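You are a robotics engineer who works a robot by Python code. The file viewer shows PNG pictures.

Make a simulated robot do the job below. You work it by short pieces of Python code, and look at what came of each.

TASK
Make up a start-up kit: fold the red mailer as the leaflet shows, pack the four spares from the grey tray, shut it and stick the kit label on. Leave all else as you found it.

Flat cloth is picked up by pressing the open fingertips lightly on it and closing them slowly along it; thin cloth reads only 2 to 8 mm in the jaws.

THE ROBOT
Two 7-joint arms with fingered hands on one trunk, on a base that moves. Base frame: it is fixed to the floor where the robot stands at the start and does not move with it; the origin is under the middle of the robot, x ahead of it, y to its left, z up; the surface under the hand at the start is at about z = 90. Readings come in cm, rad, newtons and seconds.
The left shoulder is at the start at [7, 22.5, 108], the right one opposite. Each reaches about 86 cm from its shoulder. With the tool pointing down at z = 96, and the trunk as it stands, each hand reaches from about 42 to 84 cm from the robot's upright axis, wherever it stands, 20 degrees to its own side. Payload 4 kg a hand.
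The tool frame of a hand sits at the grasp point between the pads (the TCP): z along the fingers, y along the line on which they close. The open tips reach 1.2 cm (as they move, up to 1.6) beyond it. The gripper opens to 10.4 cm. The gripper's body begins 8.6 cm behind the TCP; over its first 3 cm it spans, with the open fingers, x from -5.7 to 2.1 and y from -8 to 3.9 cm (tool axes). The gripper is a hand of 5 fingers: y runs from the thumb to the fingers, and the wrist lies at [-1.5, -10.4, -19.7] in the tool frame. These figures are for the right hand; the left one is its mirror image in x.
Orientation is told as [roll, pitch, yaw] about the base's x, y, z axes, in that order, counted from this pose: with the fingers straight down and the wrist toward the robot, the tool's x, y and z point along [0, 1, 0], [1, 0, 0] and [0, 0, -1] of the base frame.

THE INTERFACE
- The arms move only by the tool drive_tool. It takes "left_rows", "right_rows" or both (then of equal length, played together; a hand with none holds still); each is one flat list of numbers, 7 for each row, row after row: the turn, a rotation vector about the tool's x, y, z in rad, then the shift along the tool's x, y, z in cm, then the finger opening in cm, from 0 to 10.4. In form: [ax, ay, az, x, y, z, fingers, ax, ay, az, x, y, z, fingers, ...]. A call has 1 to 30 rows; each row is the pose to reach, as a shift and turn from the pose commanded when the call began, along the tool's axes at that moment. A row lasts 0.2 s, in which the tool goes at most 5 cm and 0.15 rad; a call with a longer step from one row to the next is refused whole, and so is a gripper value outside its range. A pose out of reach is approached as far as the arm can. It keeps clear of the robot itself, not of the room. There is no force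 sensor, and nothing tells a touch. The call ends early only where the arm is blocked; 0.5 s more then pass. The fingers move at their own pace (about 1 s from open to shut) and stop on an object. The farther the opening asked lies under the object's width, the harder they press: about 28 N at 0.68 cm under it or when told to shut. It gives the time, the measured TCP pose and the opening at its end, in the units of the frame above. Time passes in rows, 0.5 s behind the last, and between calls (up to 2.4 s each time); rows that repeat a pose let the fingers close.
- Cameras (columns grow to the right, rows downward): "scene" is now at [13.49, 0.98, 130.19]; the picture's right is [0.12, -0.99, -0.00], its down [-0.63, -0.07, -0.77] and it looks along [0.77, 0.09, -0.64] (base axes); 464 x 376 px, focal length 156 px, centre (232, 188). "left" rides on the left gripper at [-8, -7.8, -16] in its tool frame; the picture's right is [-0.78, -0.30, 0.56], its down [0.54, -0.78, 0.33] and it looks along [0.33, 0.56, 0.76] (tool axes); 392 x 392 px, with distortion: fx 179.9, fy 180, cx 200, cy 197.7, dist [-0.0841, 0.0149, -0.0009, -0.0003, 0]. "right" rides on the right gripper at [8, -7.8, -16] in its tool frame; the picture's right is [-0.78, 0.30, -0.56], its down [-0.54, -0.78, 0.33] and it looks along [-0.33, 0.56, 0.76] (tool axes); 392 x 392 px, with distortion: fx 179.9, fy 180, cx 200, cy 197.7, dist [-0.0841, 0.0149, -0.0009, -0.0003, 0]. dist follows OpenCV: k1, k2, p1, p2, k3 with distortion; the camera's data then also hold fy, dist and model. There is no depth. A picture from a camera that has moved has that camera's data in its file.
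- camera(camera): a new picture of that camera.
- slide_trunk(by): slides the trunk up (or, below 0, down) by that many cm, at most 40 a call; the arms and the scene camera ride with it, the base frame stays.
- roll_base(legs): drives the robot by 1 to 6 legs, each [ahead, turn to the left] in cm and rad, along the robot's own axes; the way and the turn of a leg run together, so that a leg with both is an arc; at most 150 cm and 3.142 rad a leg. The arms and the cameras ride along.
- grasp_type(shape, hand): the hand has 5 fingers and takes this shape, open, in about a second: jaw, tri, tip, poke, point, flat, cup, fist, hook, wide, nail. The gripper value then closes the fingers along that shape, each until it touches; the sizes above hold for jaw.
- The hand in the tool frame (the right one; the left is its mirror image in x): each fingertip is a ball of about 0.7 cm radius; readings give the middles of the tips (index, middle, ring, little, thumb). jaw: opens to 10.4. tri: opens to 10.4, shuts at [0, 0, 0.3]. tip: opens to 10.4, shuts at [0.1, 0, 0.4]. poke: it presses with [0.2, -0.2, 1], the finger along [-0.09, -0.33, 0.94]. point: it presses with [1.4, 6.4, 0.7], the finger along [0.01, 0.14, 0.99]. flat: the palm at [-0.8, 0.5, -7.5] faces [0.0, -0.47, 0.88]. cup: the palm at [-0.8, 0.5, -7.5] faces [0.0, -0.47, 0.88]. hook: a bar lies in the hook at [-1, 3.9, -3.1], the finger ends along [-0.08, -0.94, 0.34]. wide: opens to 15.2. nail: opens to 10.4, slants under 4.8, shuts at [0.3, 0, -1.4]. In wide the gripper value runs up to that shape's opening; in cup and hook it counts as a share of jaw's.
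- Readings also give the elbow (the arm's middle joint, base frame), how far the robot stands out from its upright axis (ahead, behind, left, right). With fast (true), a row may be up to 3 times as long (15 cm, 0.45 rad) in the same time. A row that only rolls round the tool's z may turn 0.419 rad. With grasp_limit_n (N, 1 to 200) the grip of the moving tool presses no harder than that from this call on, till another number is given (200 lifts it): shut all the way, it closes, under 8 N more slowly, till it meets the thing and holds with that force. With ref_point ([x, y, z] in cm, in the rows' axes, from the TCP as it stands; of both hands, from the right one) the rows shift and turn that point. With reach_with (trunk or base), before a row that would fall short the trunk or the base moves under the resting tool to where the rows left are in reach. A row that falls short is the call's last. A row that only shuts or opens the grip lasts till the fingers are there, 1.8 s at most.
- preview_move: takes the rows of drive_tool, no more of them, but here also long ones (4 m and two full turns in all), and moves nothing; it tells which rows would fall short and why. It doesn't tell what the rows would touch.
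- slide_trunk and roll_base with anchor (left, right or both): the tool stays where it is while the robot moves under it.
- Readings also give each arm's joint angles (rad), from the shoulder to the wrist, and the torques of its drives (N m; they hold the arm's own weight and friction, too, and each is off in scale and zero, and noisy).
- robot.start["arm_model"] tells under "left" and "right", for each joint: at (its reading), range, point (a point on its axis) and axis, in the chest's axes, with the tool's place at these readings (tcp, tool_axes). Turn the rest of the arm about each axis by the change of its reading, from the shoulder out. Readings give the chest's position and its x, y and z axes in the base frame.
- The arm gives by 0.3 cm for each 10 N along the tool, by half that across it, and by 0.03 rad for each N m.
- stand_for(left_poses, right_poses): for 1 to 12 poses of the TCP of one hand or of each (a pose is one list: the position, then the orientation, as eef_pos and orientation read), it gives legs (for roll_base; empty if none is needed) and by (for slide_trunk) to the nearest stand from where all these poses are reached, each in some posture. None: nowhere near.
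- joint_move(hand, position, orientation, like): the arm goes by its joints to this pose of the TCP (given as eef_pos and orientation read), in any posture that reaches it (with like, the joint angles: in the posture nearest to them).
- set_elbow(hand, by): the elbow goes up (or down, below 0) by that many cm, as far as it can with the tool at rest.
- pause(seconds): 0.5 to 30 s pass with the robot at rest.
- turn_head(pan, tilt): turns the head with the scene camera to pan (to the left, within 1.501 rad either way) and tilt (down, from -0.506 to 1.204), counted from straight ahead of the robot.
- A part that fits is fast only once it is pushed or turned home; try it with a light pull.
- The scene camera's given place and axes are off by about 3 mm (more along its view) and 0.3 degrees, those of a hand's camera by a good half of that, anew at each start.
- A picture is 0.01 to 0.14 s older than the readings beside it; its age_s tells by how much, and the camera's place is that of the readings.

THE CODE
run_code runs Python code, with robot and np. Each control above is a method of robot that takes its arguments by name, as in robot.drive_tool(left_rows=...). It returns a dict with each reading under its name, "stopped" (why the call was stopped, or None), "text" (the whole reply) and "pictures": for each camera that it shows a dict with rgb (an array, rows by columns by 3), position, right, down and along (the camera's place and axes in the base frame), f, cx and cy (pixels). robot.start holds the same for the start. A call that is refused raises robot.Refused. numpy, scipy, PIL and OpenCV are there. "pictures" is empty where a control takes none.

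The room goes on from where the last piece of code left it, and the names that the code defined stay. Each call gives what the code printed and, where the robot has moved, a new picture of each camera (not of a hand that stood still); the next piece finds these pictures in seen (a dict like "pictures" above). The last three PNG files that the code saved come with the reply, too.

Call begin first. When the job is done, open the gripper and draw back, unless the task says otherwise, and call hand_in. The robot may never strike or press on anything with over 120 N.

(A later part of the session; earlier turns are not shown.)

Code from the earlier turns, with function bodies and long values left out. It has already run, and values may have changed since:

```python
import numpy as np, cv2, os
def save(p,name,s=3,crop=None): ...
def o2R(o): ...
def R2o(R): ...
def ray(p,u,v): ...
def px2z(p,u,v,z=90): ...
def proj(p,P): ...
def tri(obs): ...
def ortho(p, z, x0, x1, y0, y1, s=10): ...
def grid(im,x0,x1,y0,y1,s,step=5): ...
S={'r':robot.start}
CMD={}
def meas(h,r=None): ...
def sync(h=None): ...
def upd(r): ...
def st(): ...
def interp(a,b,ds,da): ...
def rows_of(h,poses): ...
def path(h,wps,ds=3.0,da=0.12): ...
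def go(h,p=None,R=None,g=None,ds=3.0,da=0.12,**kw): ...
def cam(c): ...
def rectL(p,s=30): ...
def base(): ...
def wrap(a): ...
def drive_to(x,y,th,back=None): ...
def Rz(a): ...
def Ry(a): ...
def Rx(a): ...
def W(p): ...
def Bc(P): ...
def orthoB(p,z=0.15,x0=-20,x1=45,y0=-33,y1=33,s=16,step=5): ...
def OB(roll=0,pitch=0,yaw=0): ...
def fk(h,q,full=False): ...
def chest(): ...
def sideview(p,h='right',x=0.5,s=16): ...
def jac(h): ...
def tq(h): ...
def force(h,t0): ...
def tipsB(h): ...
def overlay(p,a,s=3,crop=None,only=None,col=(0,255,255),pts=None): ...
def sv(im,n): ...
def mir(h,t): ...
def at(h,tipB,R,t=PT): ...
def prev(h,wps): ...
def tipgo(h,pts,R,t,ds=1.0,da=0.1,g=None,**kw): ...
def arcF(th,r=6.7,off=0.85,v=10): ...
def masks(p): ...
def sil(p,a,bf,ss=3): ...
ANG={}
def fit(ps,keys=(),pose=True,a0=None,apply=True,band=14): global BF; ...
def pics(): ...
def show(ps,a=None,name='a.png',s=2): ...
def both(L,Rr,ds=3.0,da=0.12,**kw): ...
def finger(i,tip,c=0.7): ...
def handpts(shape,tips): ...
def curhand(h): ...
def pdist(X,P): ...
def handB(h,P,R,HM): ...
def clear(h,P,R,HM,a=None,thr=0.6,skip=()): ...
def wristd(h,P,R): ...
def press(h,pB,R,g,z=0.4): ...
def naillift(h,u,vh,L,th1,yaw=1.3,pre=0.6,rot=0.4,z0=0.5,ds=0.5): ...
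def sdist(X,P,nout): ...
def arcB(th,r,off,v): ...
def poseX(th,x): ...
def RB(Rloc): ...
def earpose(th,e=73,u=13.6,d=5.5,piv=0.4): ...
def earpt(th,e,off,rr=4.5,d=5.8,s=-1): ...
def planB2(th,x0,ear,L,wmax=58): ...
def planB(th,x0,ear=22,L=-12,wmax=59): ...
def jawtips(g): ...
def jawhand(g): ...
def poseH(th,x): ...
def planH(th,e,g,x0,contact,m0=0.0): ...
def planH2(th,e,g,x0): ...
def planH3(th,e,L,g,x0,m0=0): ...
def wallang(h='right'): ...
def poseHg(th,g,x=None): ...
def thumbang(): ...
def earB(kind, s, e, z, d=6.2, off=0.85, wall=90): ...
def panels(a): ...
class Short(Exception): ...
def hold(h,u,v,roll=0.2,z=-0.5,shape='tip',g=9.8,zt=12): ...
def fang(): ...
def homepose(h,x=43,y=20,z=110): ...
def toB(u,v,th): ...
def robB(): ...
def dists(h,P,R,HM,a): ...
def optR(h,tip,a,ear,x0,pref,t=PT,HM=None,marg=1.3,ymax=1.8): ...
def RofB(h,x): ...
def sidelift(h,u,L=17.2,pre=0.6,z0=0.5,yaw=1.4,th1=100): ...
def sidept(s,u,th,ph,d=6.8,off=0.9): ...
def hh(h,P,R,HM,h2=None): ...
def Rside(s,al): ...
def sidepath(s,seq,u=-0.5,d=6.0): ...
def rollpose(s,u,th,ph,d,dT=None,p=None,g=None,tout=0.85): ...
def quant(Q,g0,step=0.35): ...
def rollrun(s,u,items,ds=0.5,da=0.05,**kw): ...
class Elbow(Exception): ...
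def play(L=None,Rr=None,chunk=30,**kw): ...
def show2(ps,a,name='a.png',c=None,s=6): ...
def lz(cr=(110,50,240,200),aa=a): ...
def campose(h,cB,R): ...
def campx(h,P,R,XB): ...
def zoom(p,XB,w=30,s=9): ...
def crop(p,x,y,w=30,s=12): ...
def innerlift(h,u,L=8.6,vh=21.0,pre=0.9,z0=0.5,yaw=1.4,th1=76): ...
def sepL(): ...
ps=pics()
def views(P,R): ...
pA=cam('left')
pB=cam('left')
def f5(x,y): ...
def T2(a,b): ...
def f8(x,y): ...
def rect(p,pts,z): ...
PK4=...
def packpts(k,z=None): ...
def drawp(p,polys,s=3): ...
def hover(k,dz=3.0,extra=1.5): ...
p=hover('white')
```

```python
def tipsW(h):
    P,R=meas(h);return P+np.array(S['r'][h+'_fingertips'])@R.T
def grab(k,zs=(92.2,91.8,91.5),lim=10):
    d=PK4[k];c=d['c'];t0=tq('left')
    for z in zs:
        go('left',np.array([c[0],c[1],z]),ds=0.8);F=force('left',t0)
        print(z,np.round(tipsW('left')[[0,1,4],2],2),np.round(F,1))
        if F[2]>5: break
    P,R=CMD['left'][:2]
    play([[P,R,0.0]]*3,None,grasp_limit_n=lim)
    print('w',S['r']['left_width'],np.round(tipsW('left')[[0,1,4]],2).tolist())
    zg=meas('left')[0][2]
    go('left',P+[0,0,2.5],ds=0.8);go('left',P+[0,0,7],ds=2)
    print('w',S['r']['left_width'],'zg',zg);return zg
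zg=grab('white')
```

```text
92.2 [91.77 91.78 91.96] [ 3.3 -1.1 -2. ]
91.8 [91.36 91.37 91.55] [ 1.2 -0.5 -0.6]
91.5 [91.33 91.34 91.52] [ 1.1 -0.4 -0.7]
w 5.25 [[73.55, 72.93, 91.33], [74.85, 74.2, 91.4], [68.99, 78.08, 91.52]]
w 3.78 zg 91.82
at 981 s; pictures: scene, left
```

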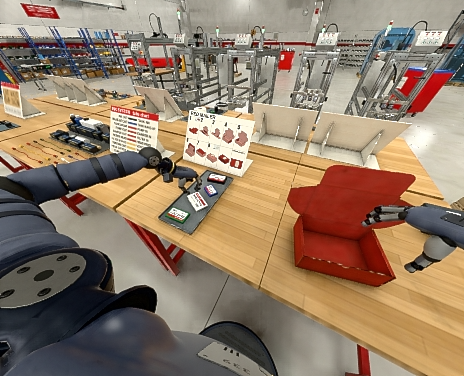

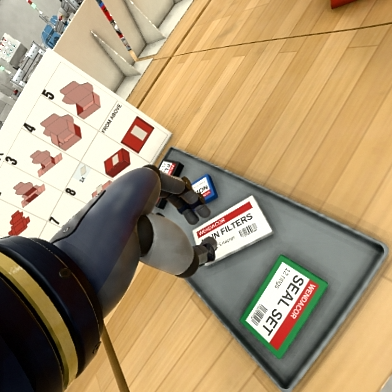

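```python
import inspect,time
st()
ps=pics()
```

```text
left [71.82, 75.81, 98.71] [-0.001, 0.005, -0.708] w 3.78 tri q [1.121, 1.503, -1.285, 1.847, 1.63, -0.792, -0.223] el [37.45, 98.2, 123.44]
right [53.62, 17.42, 114.03] [0.001, -0.15, 0.595] w 9.0 jaw q [1.848, 1.372, -1.593, 2.297, 1.653, -0.934, 0.175] el [19.41, -9.97, 126.96]
t 980.7 base [15.92, 46.05, -0.201] chest [15.6, 46.04, 124.56]
at 982 s; pictures: none, as the robot has not moved
```

```python
ps=pics()
sv(drawp(ps[1],[packpts(k) for k in PK4]),'a.png')
sv(ps[0]['rgb'],'b.png')
```

```text
at 982 s; pictures: a.png, b.png
```

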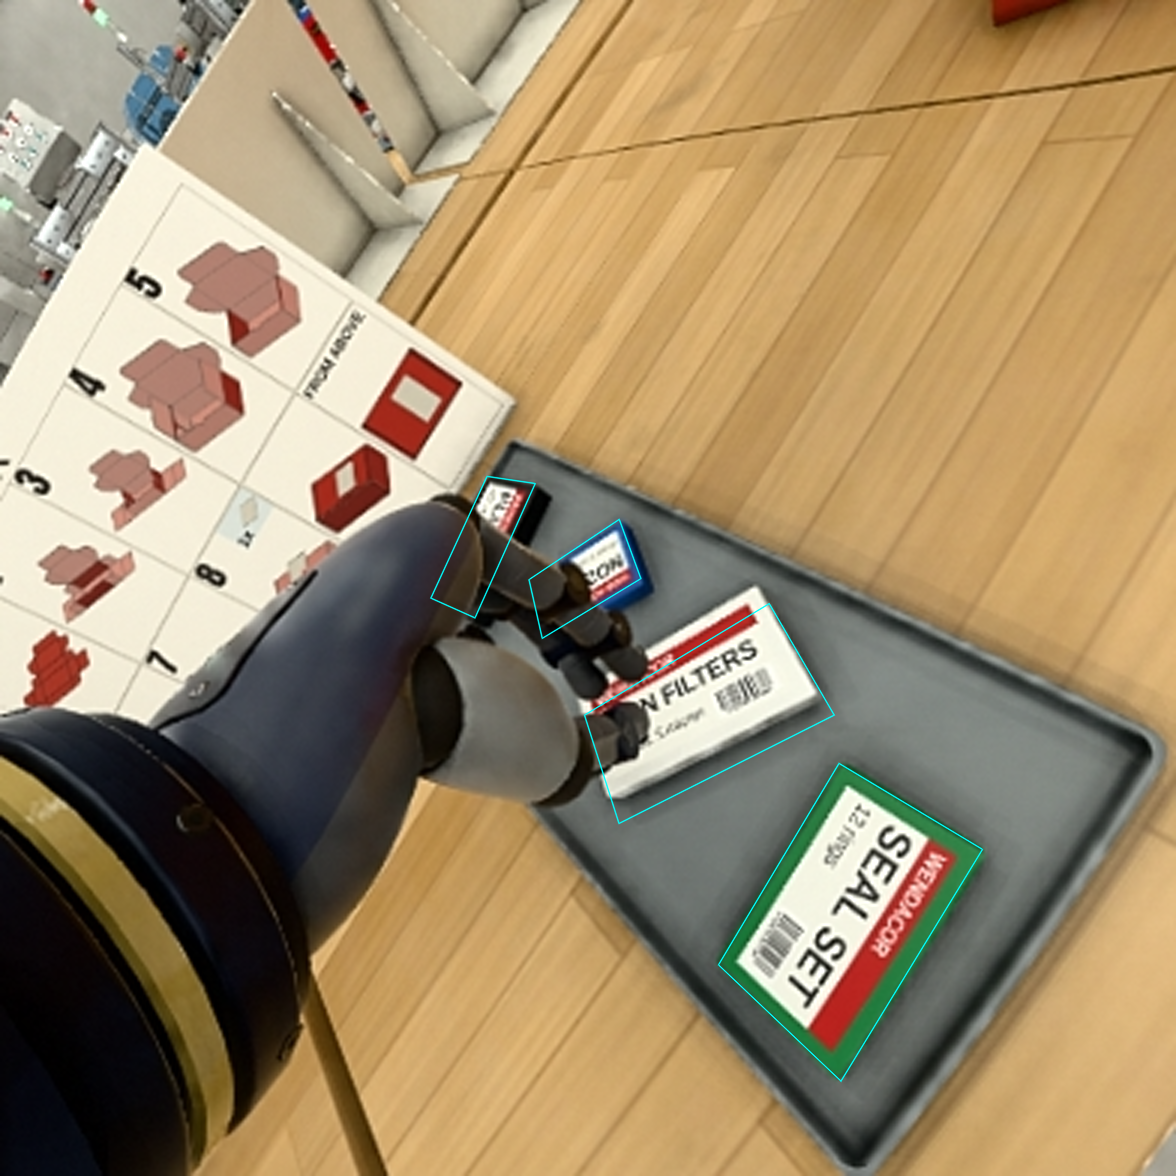

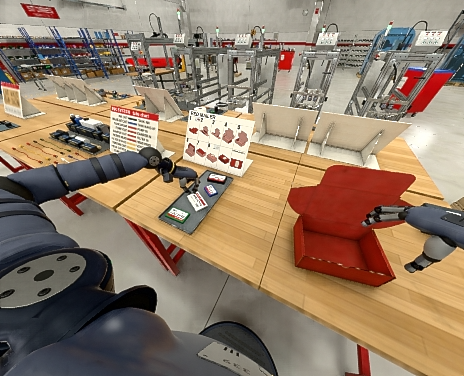

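```python
print(np.round(S['r']['left_fingertips'],2).tolist())
go('left',g=7.2,grasp_limit_n=200)
P,R=CMD['left'][:2];play([[P,R,7.2]]*2,None)
print(np.round(S['r']['left_fingertips'],2).tolist(),S['r']['left_width'])
p=cam('left')
im=ortho(p,91.85,62,84,64,86,s=40).copy()
for x in range(62,85,2):
    cv2.putText(im,str(x),(0,int((84-x)*40)),0,0.5,(0,255,255),1)
    for y in range(64,87,2): cv2.circle(im,(int((86-y)*40),int((84-x)*40)),2,(0,255,255),-1)
for y in range(64,87,2): cv2.putText(im,str(y),(int((86-y)*40),14),0,0.5,(0,255,255),1)
sv(im,'a.png')
```

```text
[[-0.8, 2.24, 0.31], [0.84, 2.43, 0.31], [2.45, -0.52, -6.53], [3.7, -0.5, -7.09], [-0.17, -1.68, -0.01]]
[[-0.77, 4.32, 0.32], [0.84, 4.36, 0.42], [2.44, -0.69, -5.49], [3.58, -0.81, -6.2], [-0.03, -4.38, 0.24]] 7.21
at 983 s; pictures: scene, left, a.png
```

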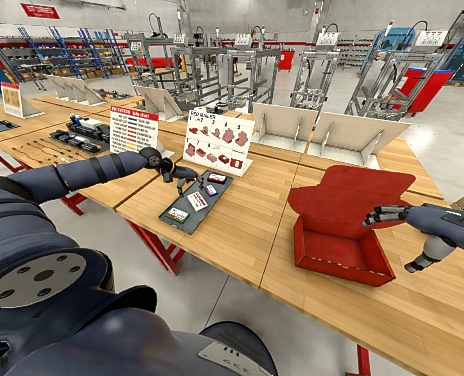

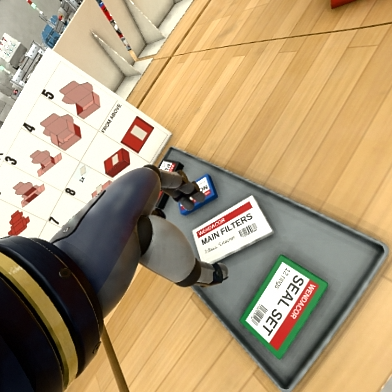

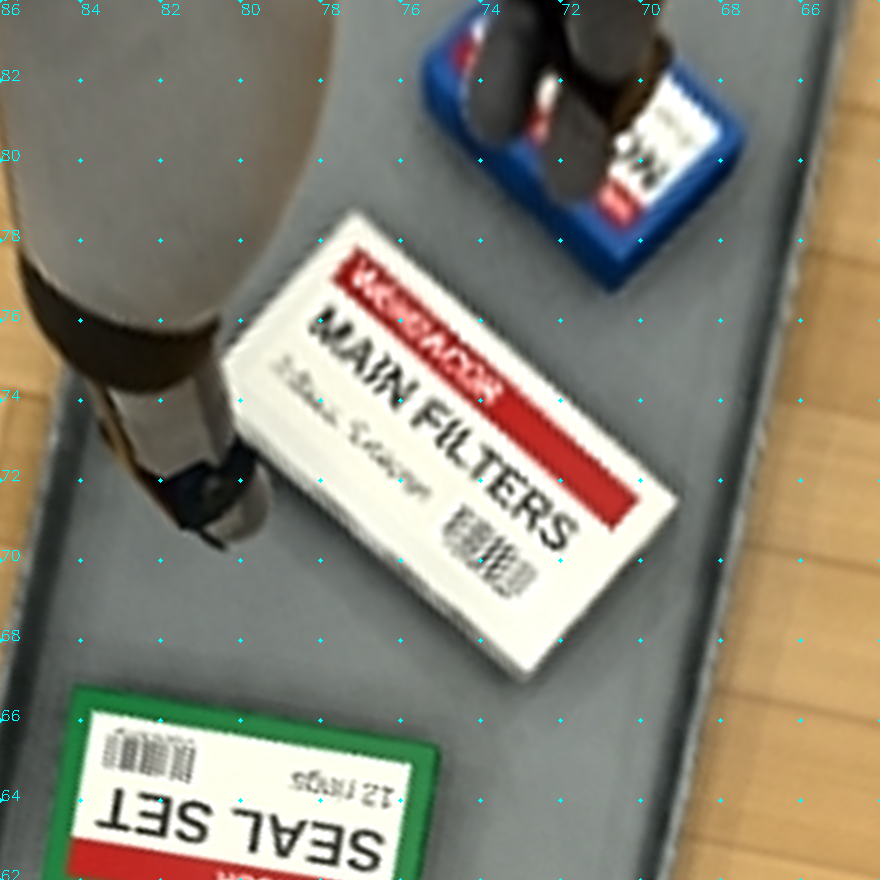

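```python
PK4['white']['c']=np.array([72.95,75.0,91.85]);PK4['white']['yaw']=-0.735
d=PK4['white'];c=d['c']
Rg=o2R([0,0,d['yaw']])@Rx(0.0)
go('left',np.array([c[0],c[1],94.0]),Rg,7.2,ds=2)
t0=tq('left');p0=cam('left')
for z in (92.4,91.9,91.6,91.35):
    go('left',np.array([c[0],c[1],z]),ds=0.8);F=force('left',t0)
    print(z,np.round(meas('left')[0],2),np.round(tipsW('left')[[0,1,4],2],2),np.round(F,1))
    if F[2]>5: break
p1=cam('left')
print(np.round(S['r']['left_fingertips'],2).tolist())
sv(np.hstack([crop(p0,200,220,70,5),crop(p1,200,220,70,5)]),'a.png')
```

```text
92.4 [72.78 75.3  92.34] [92.01 91.91 92.11] [-0.9  0.4  0.3]
91.9 [72.72 75.16 91.96] [91.63 91.53 91.73] [ 1.5 -0.5 -2. ]
91.6 [72.83 75.19 91.77] [91.44 91.34 91.54] [-0.8  0.2  0.4]
91.35 [72.59 75.09 91.71] [91.38 91.29 91.47] [-0.9  0.1  1.8]
[[-0.77, 4.32, 0.32], [0.84, 4.36, 0.42], [2.44, -0.69, -5.49], [3.58, -0.81, -6.2], [-0.03, -4.38, 0.24]]
at 987 s; pictures: scene, left, a.png
```

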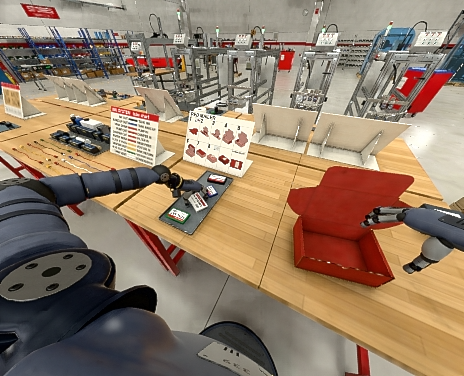

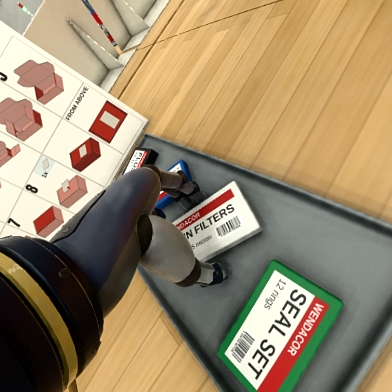

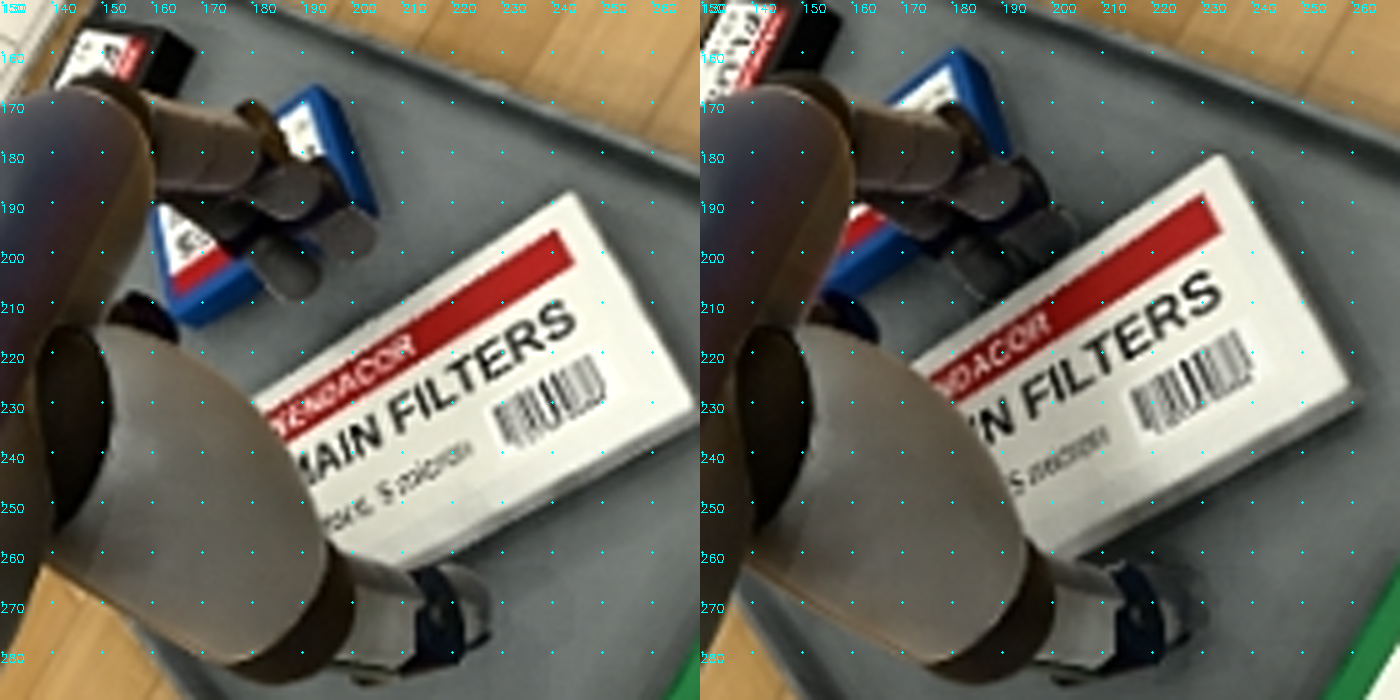

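```python
Rg=o2R([0,0,d['yaw']])@Rx(-0.05)
go('left',np.array([c[0]+0.15,c[1]-0.1,91.35]),Rg,ds=0.8)
print(np.round(meas('left')[0],2),np.round(tipsW('left')[[0,1,4]],2).tolist(),np.round(force('left',t0),1))
P,R=CMD['left'][:2]
play([[P,R,4.0]],None,grasp_limit_n=15)
print(S['r']['left_width'],np.round(tipsW('left')[[0,1,4]],2).tolist(),np.round(S['r']['left_fingertips'],2).tolist())
play([[P,R,4.0]]*3,None)
print(S['r']['left_width'],np.round(tipsW('left')[[0,1,4]],2).tolist(),np.round(force('left',t0),1))
p2=cam('left')
sv(np.hstack([crop(p1,200,220,70,5),crop(p2,200,220,70,5)]),'a.png')
```

```text
[72.73 75.05 91.62] [[75.42, 71.57, 91.48], [76.53, 72.73, 91.38], [69.48, 77.96, 91.2]] [-1.   0.5  3.1]
5.08 [[74.51, 72.42, 91.38], [75.64, 73.69, 91.33], [69.95, 77.52, 91.25]] [[-0.77, 3.09, 0.37], [0.93, 3.07, 0.42], [2.56, -0.67, -5.97], [3.51, -0.68, -6.71], [-0.05, -3.72, 0.24]]
5.05 [[74.51, 72.39, 91.39], [75.64, 73.66, 91.34], [69.95, 77.49, 91.26]] [-0.8  0.5  2.8]
at 990 s; pictures: scene, left, a.png
```

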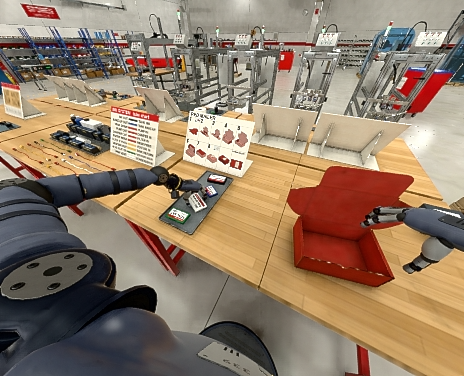

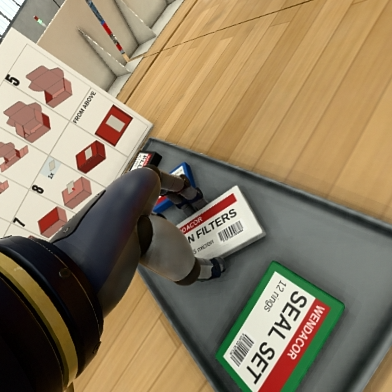

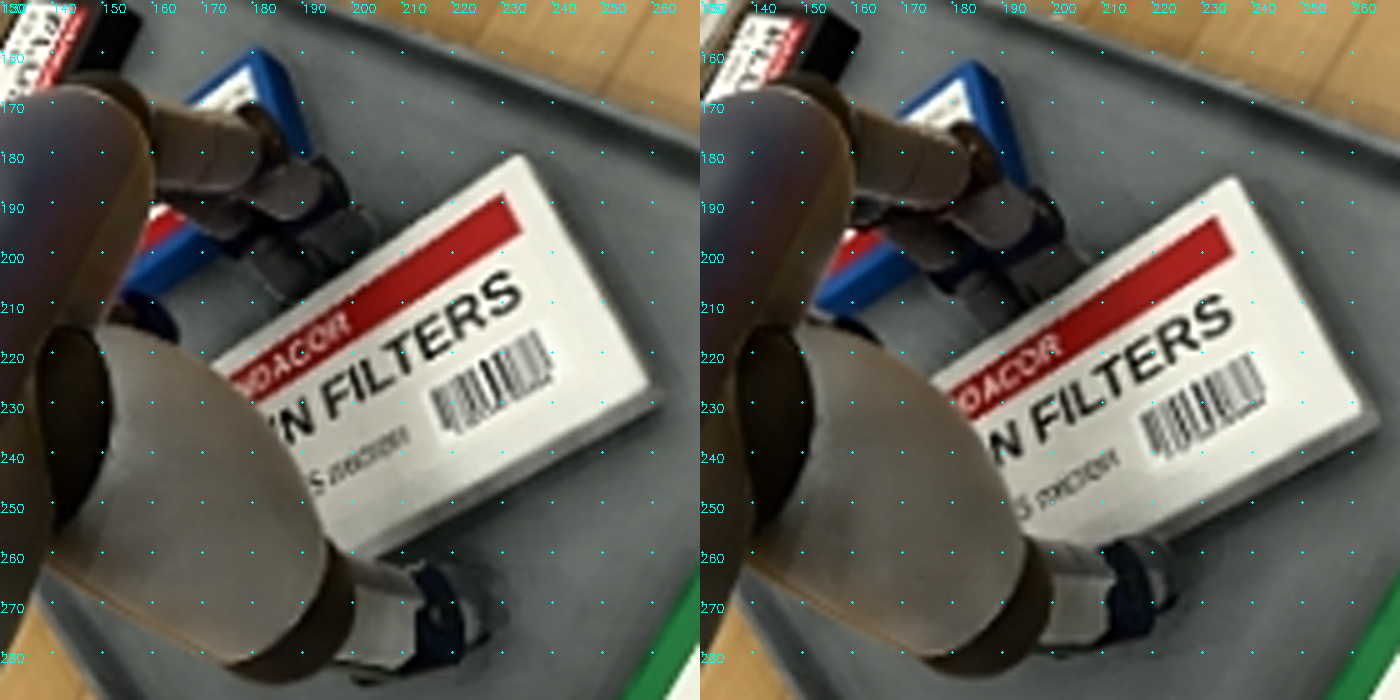

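```python
P,R=CMD['left'][:2]
go('left',P+[0,0,1.5],ds=0.4);print(S['r']['left_width'],np.round(S['r']['left_fingertips'],2)[[0,1,4]].tolist())
go('left',P+[0,0,4],ds=0.8);print(S['r']['left_width'],np.round(S['r']['left_fingertips'],2)[[0,1,4]].tolist())
p3=cam('left')
sv(np.hstack([crop(p2,200,220,70,5),crop(p3,200,220,70,5)]),'a.png')
```

```text
5.03 [[-0.77, 3.09, 0.37], [0.93, 3.07, 0.42], [-0.05, -3.72, 0.24]]
5.03 [[-0.77, 3.09, 0.37], [0.93, 3.07, 0.42], [-0.05, -3.72, 0.24]]
at 992 s; pictures: scene, left, a.png
```

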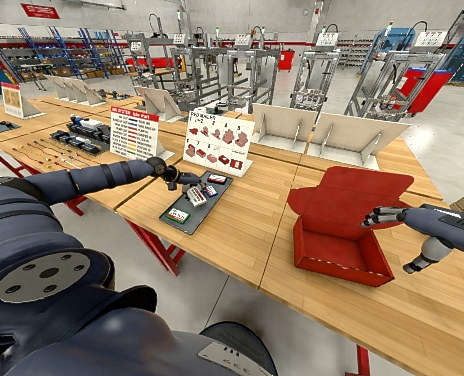

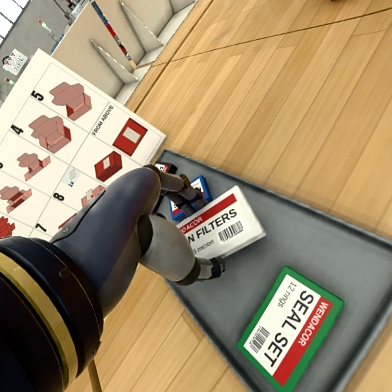

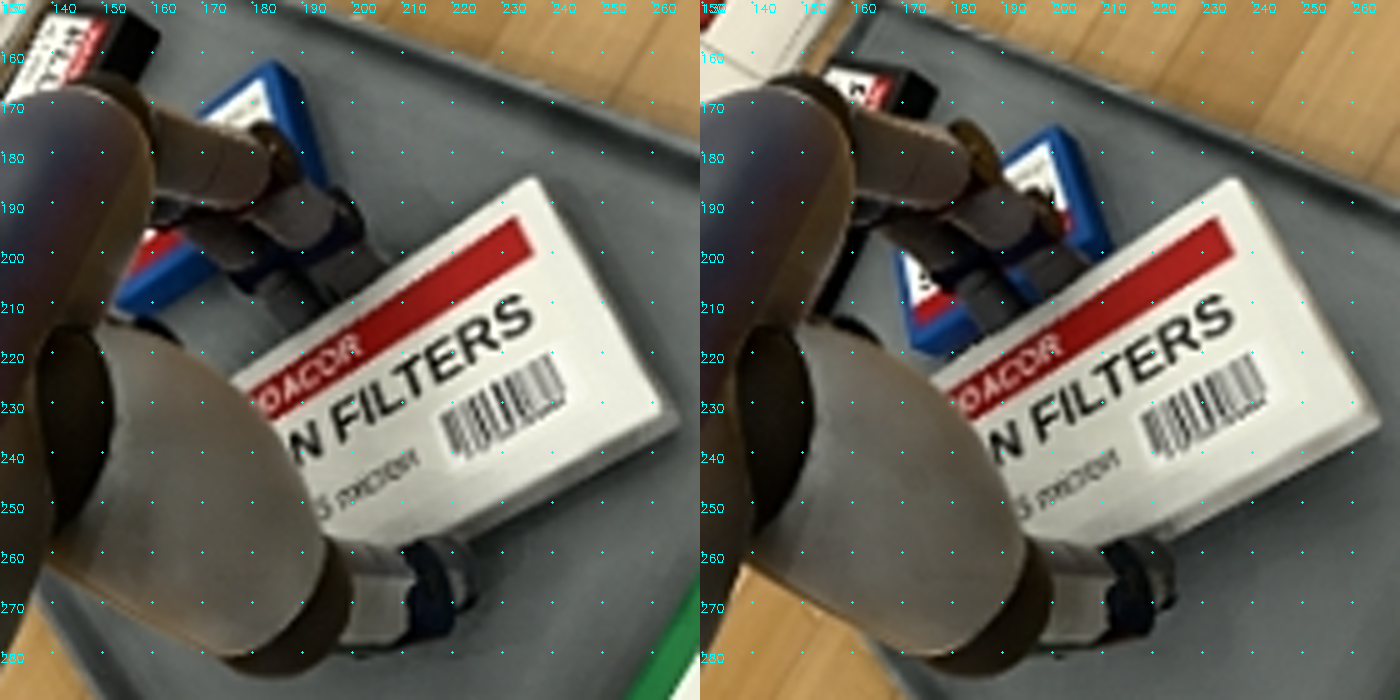

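```python
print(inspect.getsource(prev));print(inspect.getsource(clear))
Pw,Rw=meas('left')
pr,Rr_=homepose('right',x=36,y=40,z=114)
go('right',pr,Rz(-0.2)@o2R([0,-0.15,0.3]),chunk=6)
Rp=o2R([0,0,-1.57])@Rx(-0.05)
wps=[(np.array([70,72,105.]),None,None),(np.array([59,52,106.]),Rp,None),(np.array([61,30,106.]),None,None),(W([0.6,4.3,14]),None,None),(W([0.6,4.3,1.6]),None,None)]
print(prev('left',wps))
st()
```

```text
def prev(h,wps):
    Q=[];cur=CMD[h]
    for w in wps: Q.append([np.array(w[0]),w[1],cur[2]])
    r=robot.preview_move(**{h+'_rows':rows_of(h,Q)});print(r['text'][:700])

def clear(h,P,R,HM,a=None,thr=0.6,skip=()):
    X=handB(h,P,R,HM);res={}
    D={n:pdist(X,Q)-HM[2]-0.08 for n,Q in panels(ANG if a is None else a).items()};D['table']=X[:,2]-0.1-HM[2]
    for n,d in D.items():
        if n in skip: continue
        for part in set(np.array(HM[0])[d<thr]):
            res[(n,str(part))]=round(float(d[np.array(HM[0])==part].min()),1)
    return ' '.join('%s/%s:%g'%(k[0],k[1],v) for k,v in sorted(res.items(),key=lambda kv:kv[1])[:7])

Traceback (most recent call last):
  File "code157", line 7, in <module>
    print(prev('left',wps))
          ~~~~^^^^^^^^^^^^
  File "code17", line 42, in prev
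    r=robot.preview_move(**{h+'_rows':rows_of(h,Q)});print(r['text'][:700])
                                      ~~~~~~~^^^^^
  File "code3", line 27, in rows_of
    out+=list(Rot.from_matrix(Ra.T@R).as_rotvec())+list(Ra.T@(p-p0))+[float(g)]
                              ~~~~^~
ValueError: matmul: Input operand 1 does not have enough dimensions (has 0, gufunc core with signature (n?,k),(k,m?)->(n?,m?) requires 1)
at 995 s; pictures: scene, right
```

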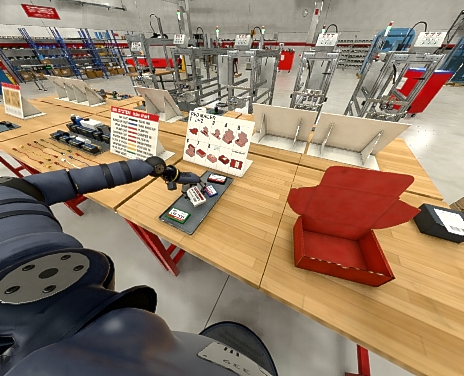

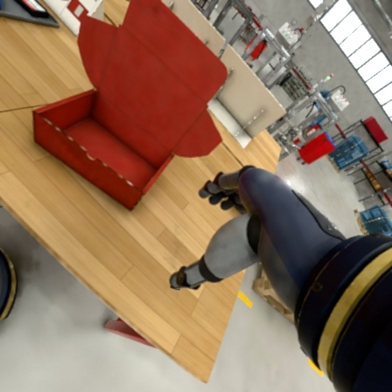

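```python
R_=CMD['left'][1]
wps=[(np.array([70,72,105.]),R_),(np.array([59,52,106.]),Rp),(np.array([61,30,106.]),Rp),(W([0.6,4.3,14]),Rp),(W([0.6,4.3,1.6]),Rp),(W([0.6,-4.3,1.6]),Rp)]
prev('left',wps)
HMc=curhand('left')
print(ANG)
for v in (4.3,3.8,-4.3):
  for z in (1.5,5,10):
    print(v,z,clear('left',W([0.6,v,z]),Rp,HMc,thr=1.5,skip=('table',)))
```

```text
every row is in reach
left fingertips at the last pose, as now bent (base frame): [[61.7, 11.4, 91.5], [63.4, 11.4, 91.5], [65.0, 15.3, 98.3], [66.2, 15.3, 98.7], [62.6, 18.1, 91.3]]
{'F': 91, 'EBr': 90, 'B': np.float64(88.5), 'L': np.float64(0.19999999999999996), 'EFr': 90, 'EFl': 90, 'EBl': 90, 'Ir': 180, 'Sr': 90, 'Il': 180, 'Sl': 90}
4.3 1.5 base/thD:0.1 base/midD:0.3 base/idxD:0.3 base/midM:1.4
4.3 5 
4.3 10 
3.8 1.5 base/thD:0.1 base/midD:0.3 base/idxD:0.3 base/midM:1.4
3.8 5 
3.8 10 
-4.3 1.5 base/thD:0.1 base/midD:0.3 base/idxD:0.3 Ir/midP:1.2 Ir/midM:1.2 base/midM:1.4
-4.3 5 Ir/midP:1.2 Ir/midM:1.2
-4.3 10 
at 995 s; pictures: scene
```

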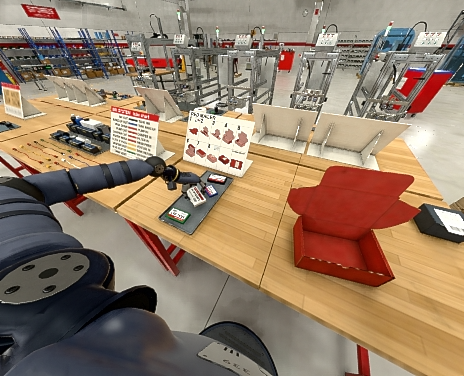

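```python
play(path('left',[(np.array([70,72,105.]),None),(np.array([59,52,106.]),Rp),(np.array([61,30,106.]),Rp),(W([0.6,4.0,12]),Rp)],ds=2.5,da=0.1),None,chunk=12)
print(S['r']['left_width'],S['r']['left_elbow'])
ps=pics()
print(fit(ps,keys=('B','L')))
show(ps,ANG,'a.png')
```

```text
left err [-0.58  0.14  0.25] 0.005
4.99 [59.55, 64.67, 118.86]
fit [62.34 18.5  90.  ] -0.008 {'F': 91, 'EBr': 90, 'B': 88, 'L': 0, 'EFr': 90, 'EFl': 90, 'EBl': 90, 'Ir': 180, 'Sr': 90, 'Il': 180, 'Sl': 90} cost 7032
({'F': 91, 'EBr': 90, 'B': np.float64(88.5), 'L': np.float64(0.19999999999999996), 'EFr': 90, 'EFl': 90, 'EBl': 90, 'Ir': 180, 'Sr': 90, 'Il': 180, 'Sl': 90}, {'o': array([62.34190394, 18.50021865, 90.        ]), 'a': np.float64(-0.007999999999999986)})
at 1002 s; pictures: scene, left, a.png
```

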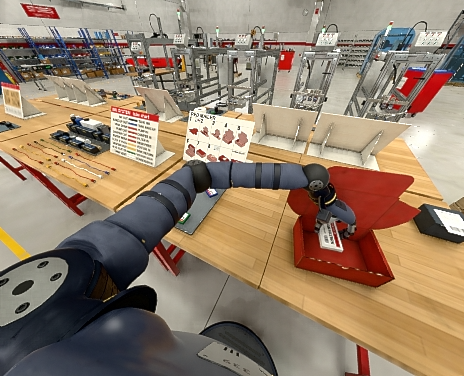

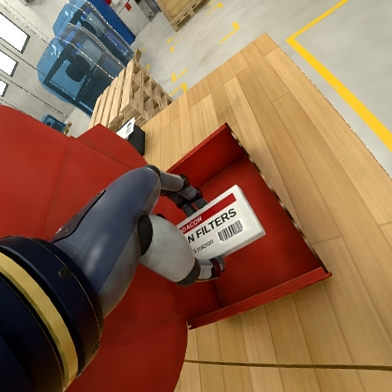

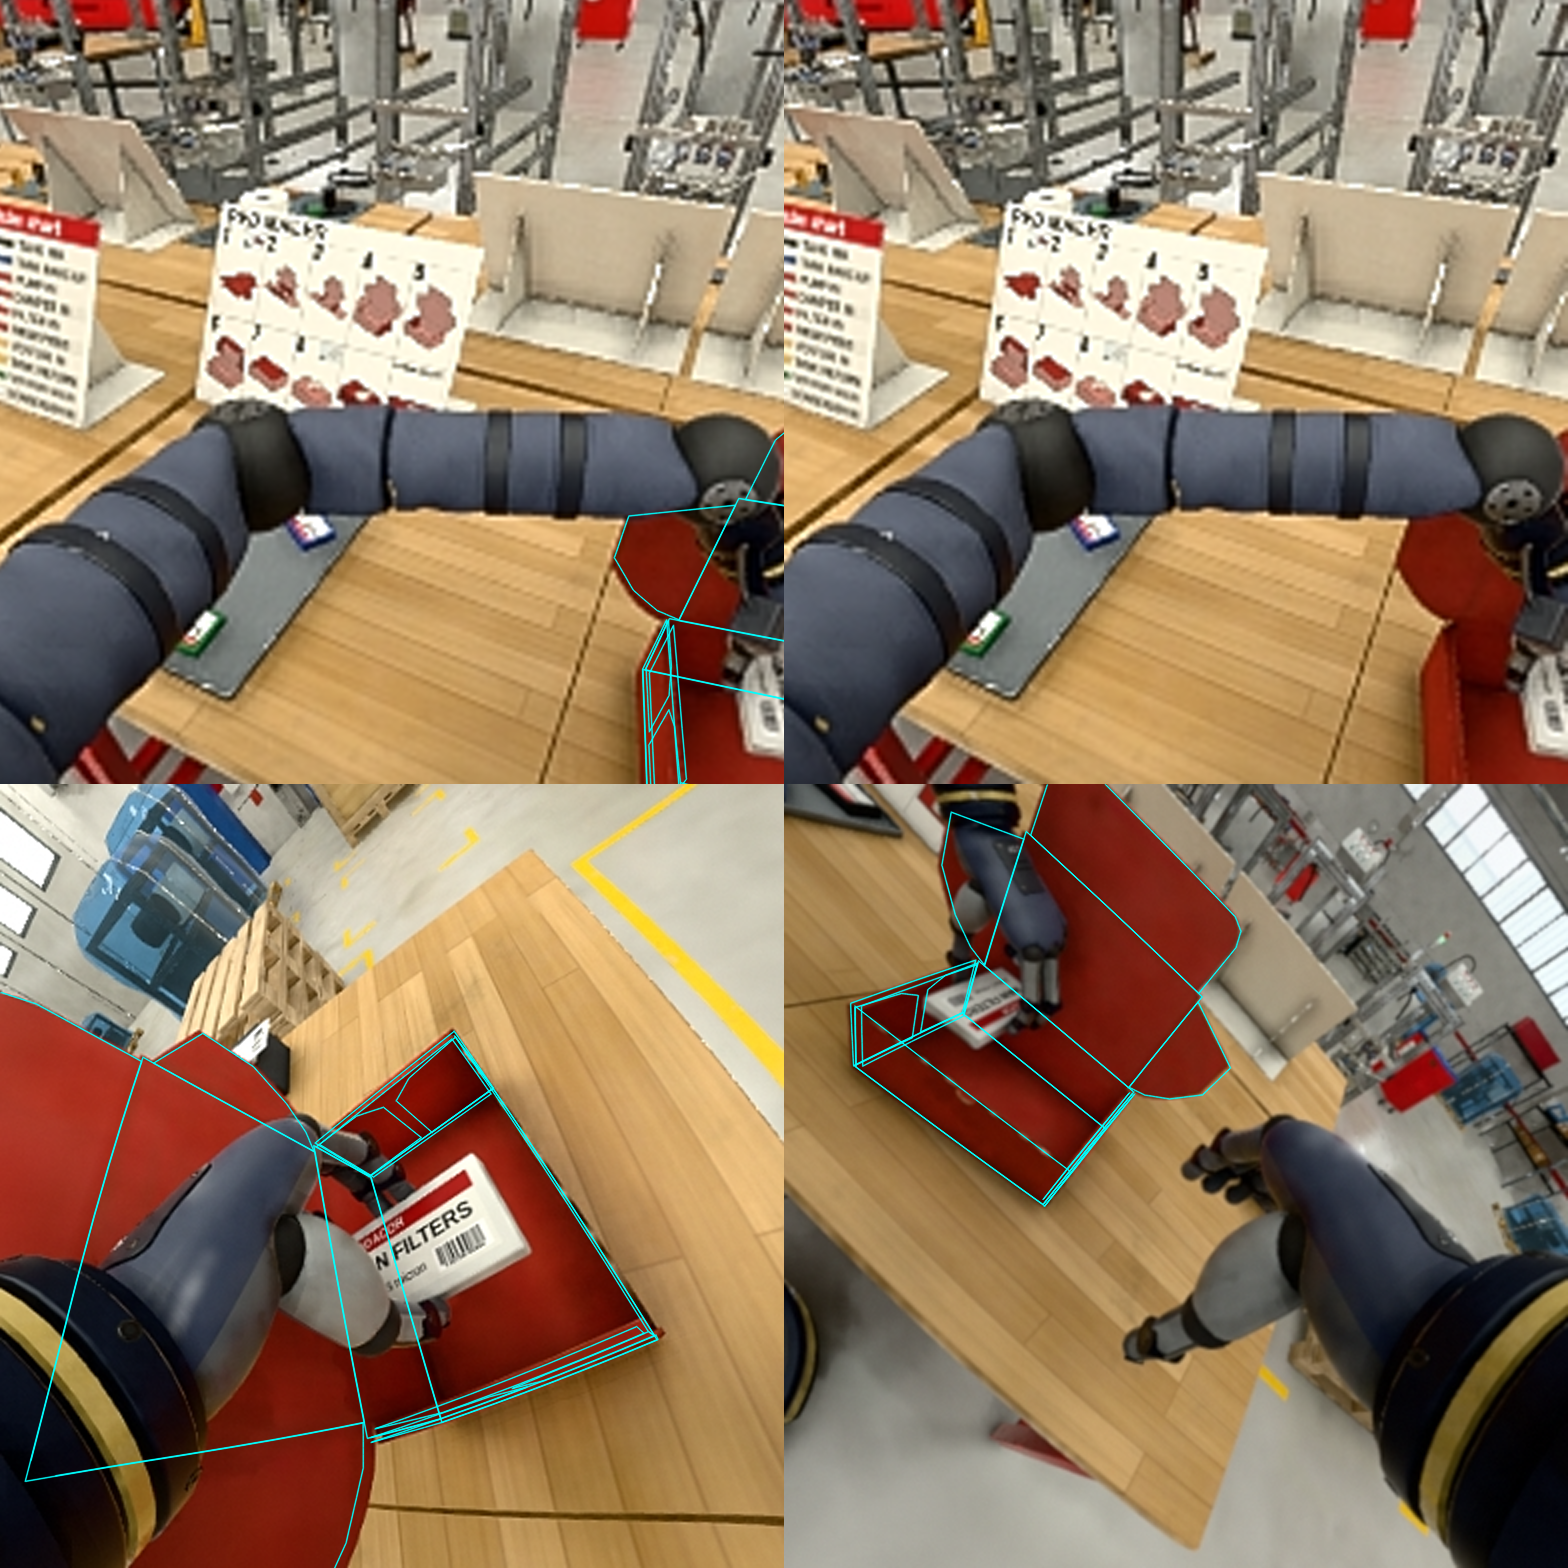

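```python
def setdown(u,v,z0,z1,R,gopen):
    go('left',W([u,v,z0+2.0]),R,ds=2,chunk=8);t0=tq('left')
    for z in np.arange(z0+0.6,z1-0.01,-0.35):
        go('left',W([u,v,z]),ds=0.8);F=force('left',t0);zz=Bc(meas('left')[0])
        print(round(z,2),np.round(zz,2),np.round(F,1),S['r']['left_width'])
        if zz[2]-z>0.35: break
    P,R=CMD['left'][:2]
    play([[P,R,gopen]]*2,None)
    go('left',P+[0,0,2.5],ds=1);go('left',W([u-0.5,v,13]),ds=2.5,chunk=8)
setdown(0.6,4.0,1.45,0.9,Rp,6.8)
ps=pics()
```

```text
2.05 [0.27 4.35 2.07] [-0.5  3.4  2.3] 4.99
1.7 [0.21 4.33 1.87] [-0.5  2.9  2.3] 4.99
1.35 [0.3  4.28 1.55] [0.1 3.4 4.6] 5.0
left err [-0.39  0.27  0.61] 0.006
1.0 [0.2  4.27 1.61] [2.  1.2 8.7] 5.0
left err [-0.6   0.05  0.69] 0.009
at 1010 s; pictures: scene, left
```

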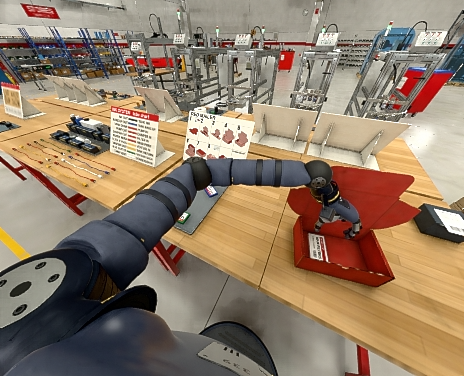

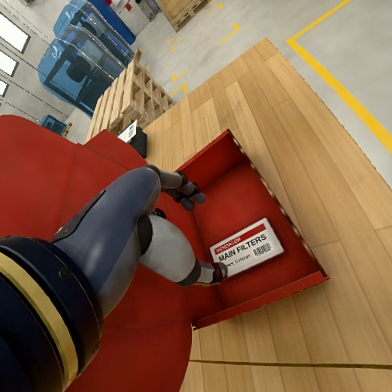

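```python
def totray(k,extra=1.5):
    d=PK4[k];c=d['c'];Rg=o2R([0,0,d['yaw']])@Rx(-0.05)
    play(path('left',[(np.array([60,32,107.]),None),(np.array([59,55,107.]),None),(np.array([c[0],c[1],104.]),Rg,d['Wd']+extra),(np.array([c[0],c[1],d['top']+3.0]),None)],ds=3,da=0.12),None,chunk=12)
    p=cam('left');print(np.round(tipsW('left')[[0,1,4]],2).tolist(),S['r']['left_elbow'])
    im=drawp(p,[packpts(k)],4);sv(im[400:1300,400:1300],'a.png');return p
p=totray('green')
```

```text
left err [-0.41  0.37  0.28] 0.004
left err [-0.23  0.13  0.54] 0.004
[[67.41, 78.77, 94.65], [67.64, 80.52, 94.62], [59.3, 80.87, 94.29]] [29.05, 99.69, 127.11]
at 1017 s; pictures: scene, left, a.png
```

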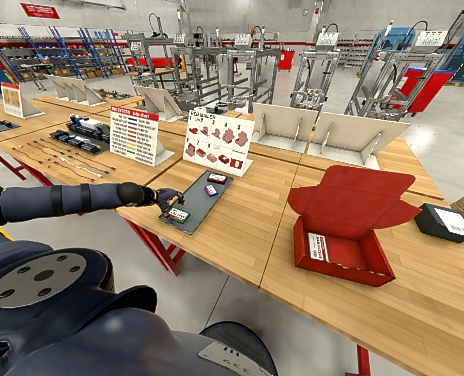

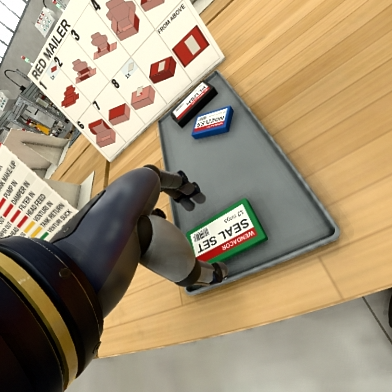

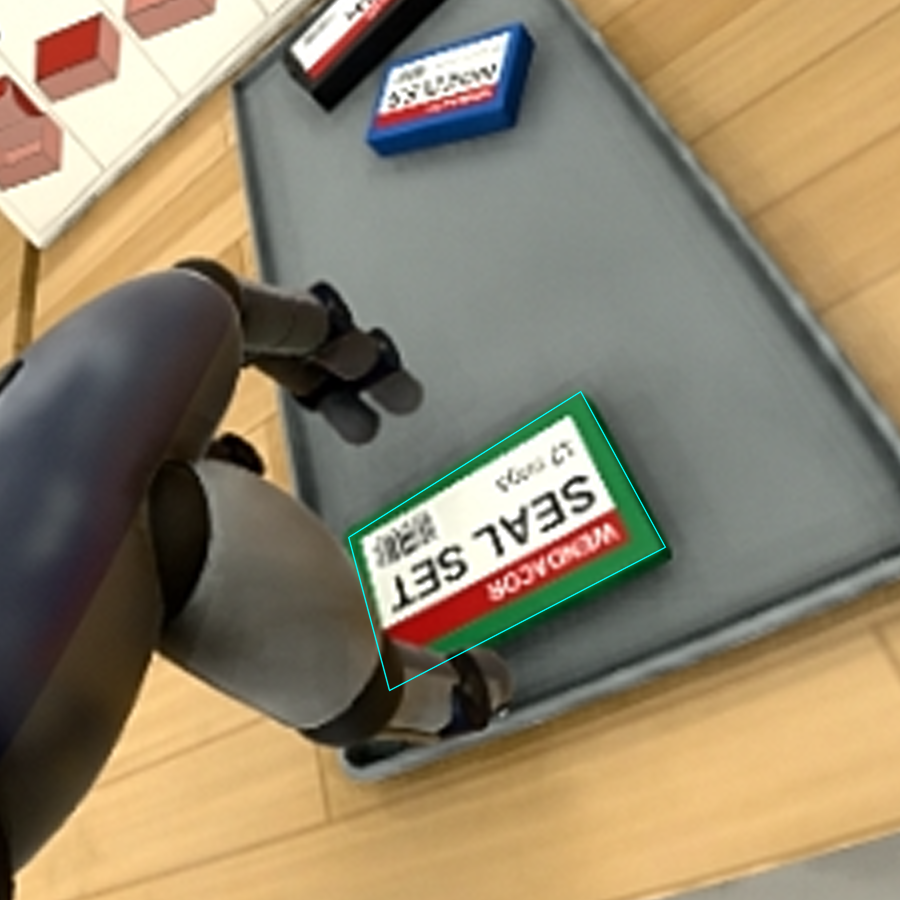

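```python
def grab2(k,off=0.0,zs=(92.4,91.9,91.6,91.35),lim=15,under=1.6):
    d=PK4[k];c=d['c']+off*np.array([np.cos(d['yaw']),np.sin(d['yaw']),0])
    go('left',np.array([c[0],c[1],d['top']+1.8]),ds=1);t0=tq('left')
    for z in zs:
        go('left',np.array([c[0],c[1],z]),ds=0.8);F=force('left',t0)
        print(z,np.round(tipsW('left')[[0,1,4]],2).tolist(),np.round(F,1))
        if F[2]>5: break
    P,R=CMD['left'][:2];g=d['Wd']-under
    play([[P,R,g]],None,grasp_limit_n=lim);play([[P,R,g]]*3,None)
    print('w',S['r']['left_width'],np.round(tipsW('left')[[0,1,4]],2).tolist())
    zg=meas('left')[0][2];pa=cam('left')
    go('left',P+[0,0,1.5],ds=0.4);go('left',P+[0,0,4],ds=0.8)
    print('w',S['r']['left_width'],'zg',zg);pb=cam('left')
    sv(np.hstack([crop(pa,200,220,70,5),crop(pb,200,220,70,5)]),'a.png');return zg
zg=grab2('green',off=0.55)
```

```text
92.4 [[67.89, 78.81, 92.49], [68.12, 80.56, 92.46], [59.79, 80.91, 92.11]] [ 2.   0.2 -2.2]
91.9 [[67.73, 78.8, 91.94], [67.96, 80.55, 91.91], [59.62, 80.9, 91.58]] [ 1.2 -0.1 -1.5]
91.6 [[67.69, 78.65, 91.74], [67.92, 80.4, 91.71], [59.58, 80.76, 91.38]] [ 0.5  0.  -0.6]
91.35 [[67.8, 78.83, 91.61], [68.03, 80.58, 91.59], [59.6, 80.95, 91.24]] [ 1.  -0.  -0.5]
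w 4.79 [[66.67, 78.96, 91.48], [67.0, 80.8, 91.43], [60.43, 80.73, 91.27]]
w 4.79 zg 91.75
at 1025 s; pictures: scene, left, a.png
```

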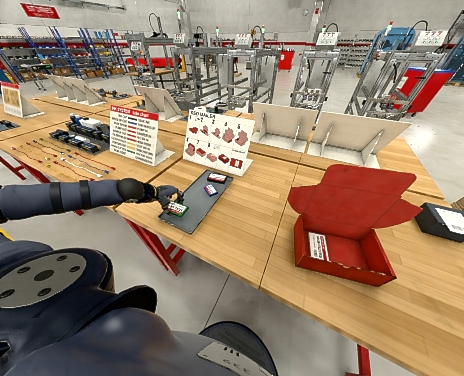

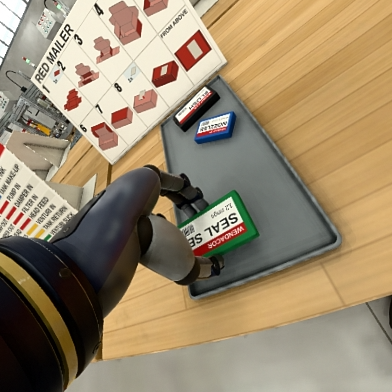

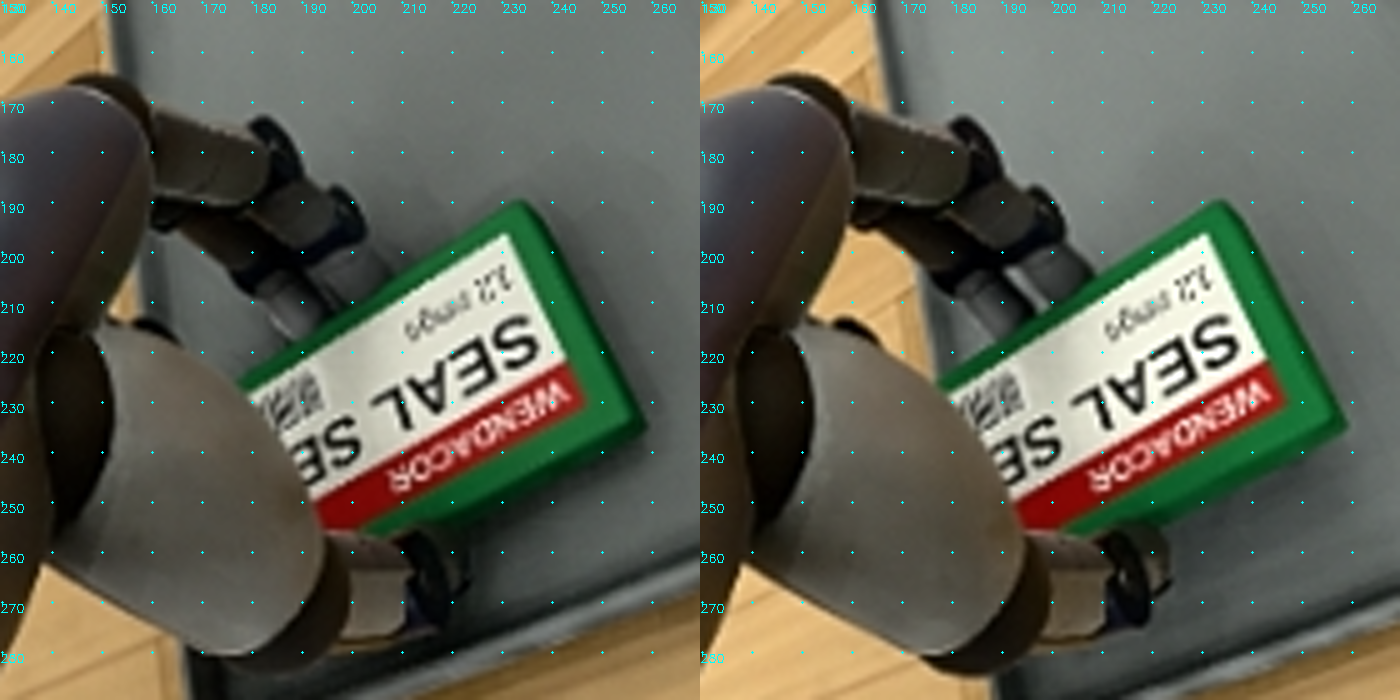

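```python
def tobox(u,v):
    P=CMD['left'][0]
    play(path('left',[(np.array([P[0]-2,P[1]-2,105.]),None),(np.array([59,52,106.]),Rp),(np.array([60.5,30,106.]),Rp),(W([u-0.3,v,12]),Rp)],ds=2.5,da=0.1),None,chunk=12)
    print(S['r']['left_width'],S['r']['left_elbow'],np.round(S['r']['left_fingertips'],2)[[0,1,4]].tolist())
tobox(0.6,4.0)
assert S['r']['left_width']>4.5
setdown(0.6,4.0,3.05,2.3,Rp,6.4)
ps=pics()
sv(crop(ps[1],230,230,70,6),'a.png')
```

```text
4.71 [59.24, 64.97, 117.5] [[-0.88, 3.0, 0.41], [0.99, 3.05, 0.46], [0.04, -3.33, 0.31]]
3.65 [0.22 4.14 3.89] [0.1 1.6 0.1] 4.71
3.3 [0.16 4.21 3.62] [0.2 0.5 0.5] 4.71
left err [-0.52  0.2   0.22] 0.005
2.95 [0.07 4.2  3.17] [0.3 0.6 0.9] 4.71
left err [-0.48  0.12  0.4 ] 0.006
2.6 [0.12 4.12 3.  ] [ 0.8 -0.4  3.4] 4.71
left err [-0.59  0.15  0.27] 0.008
at 1041 s; pictures: scene, left, a.png
```

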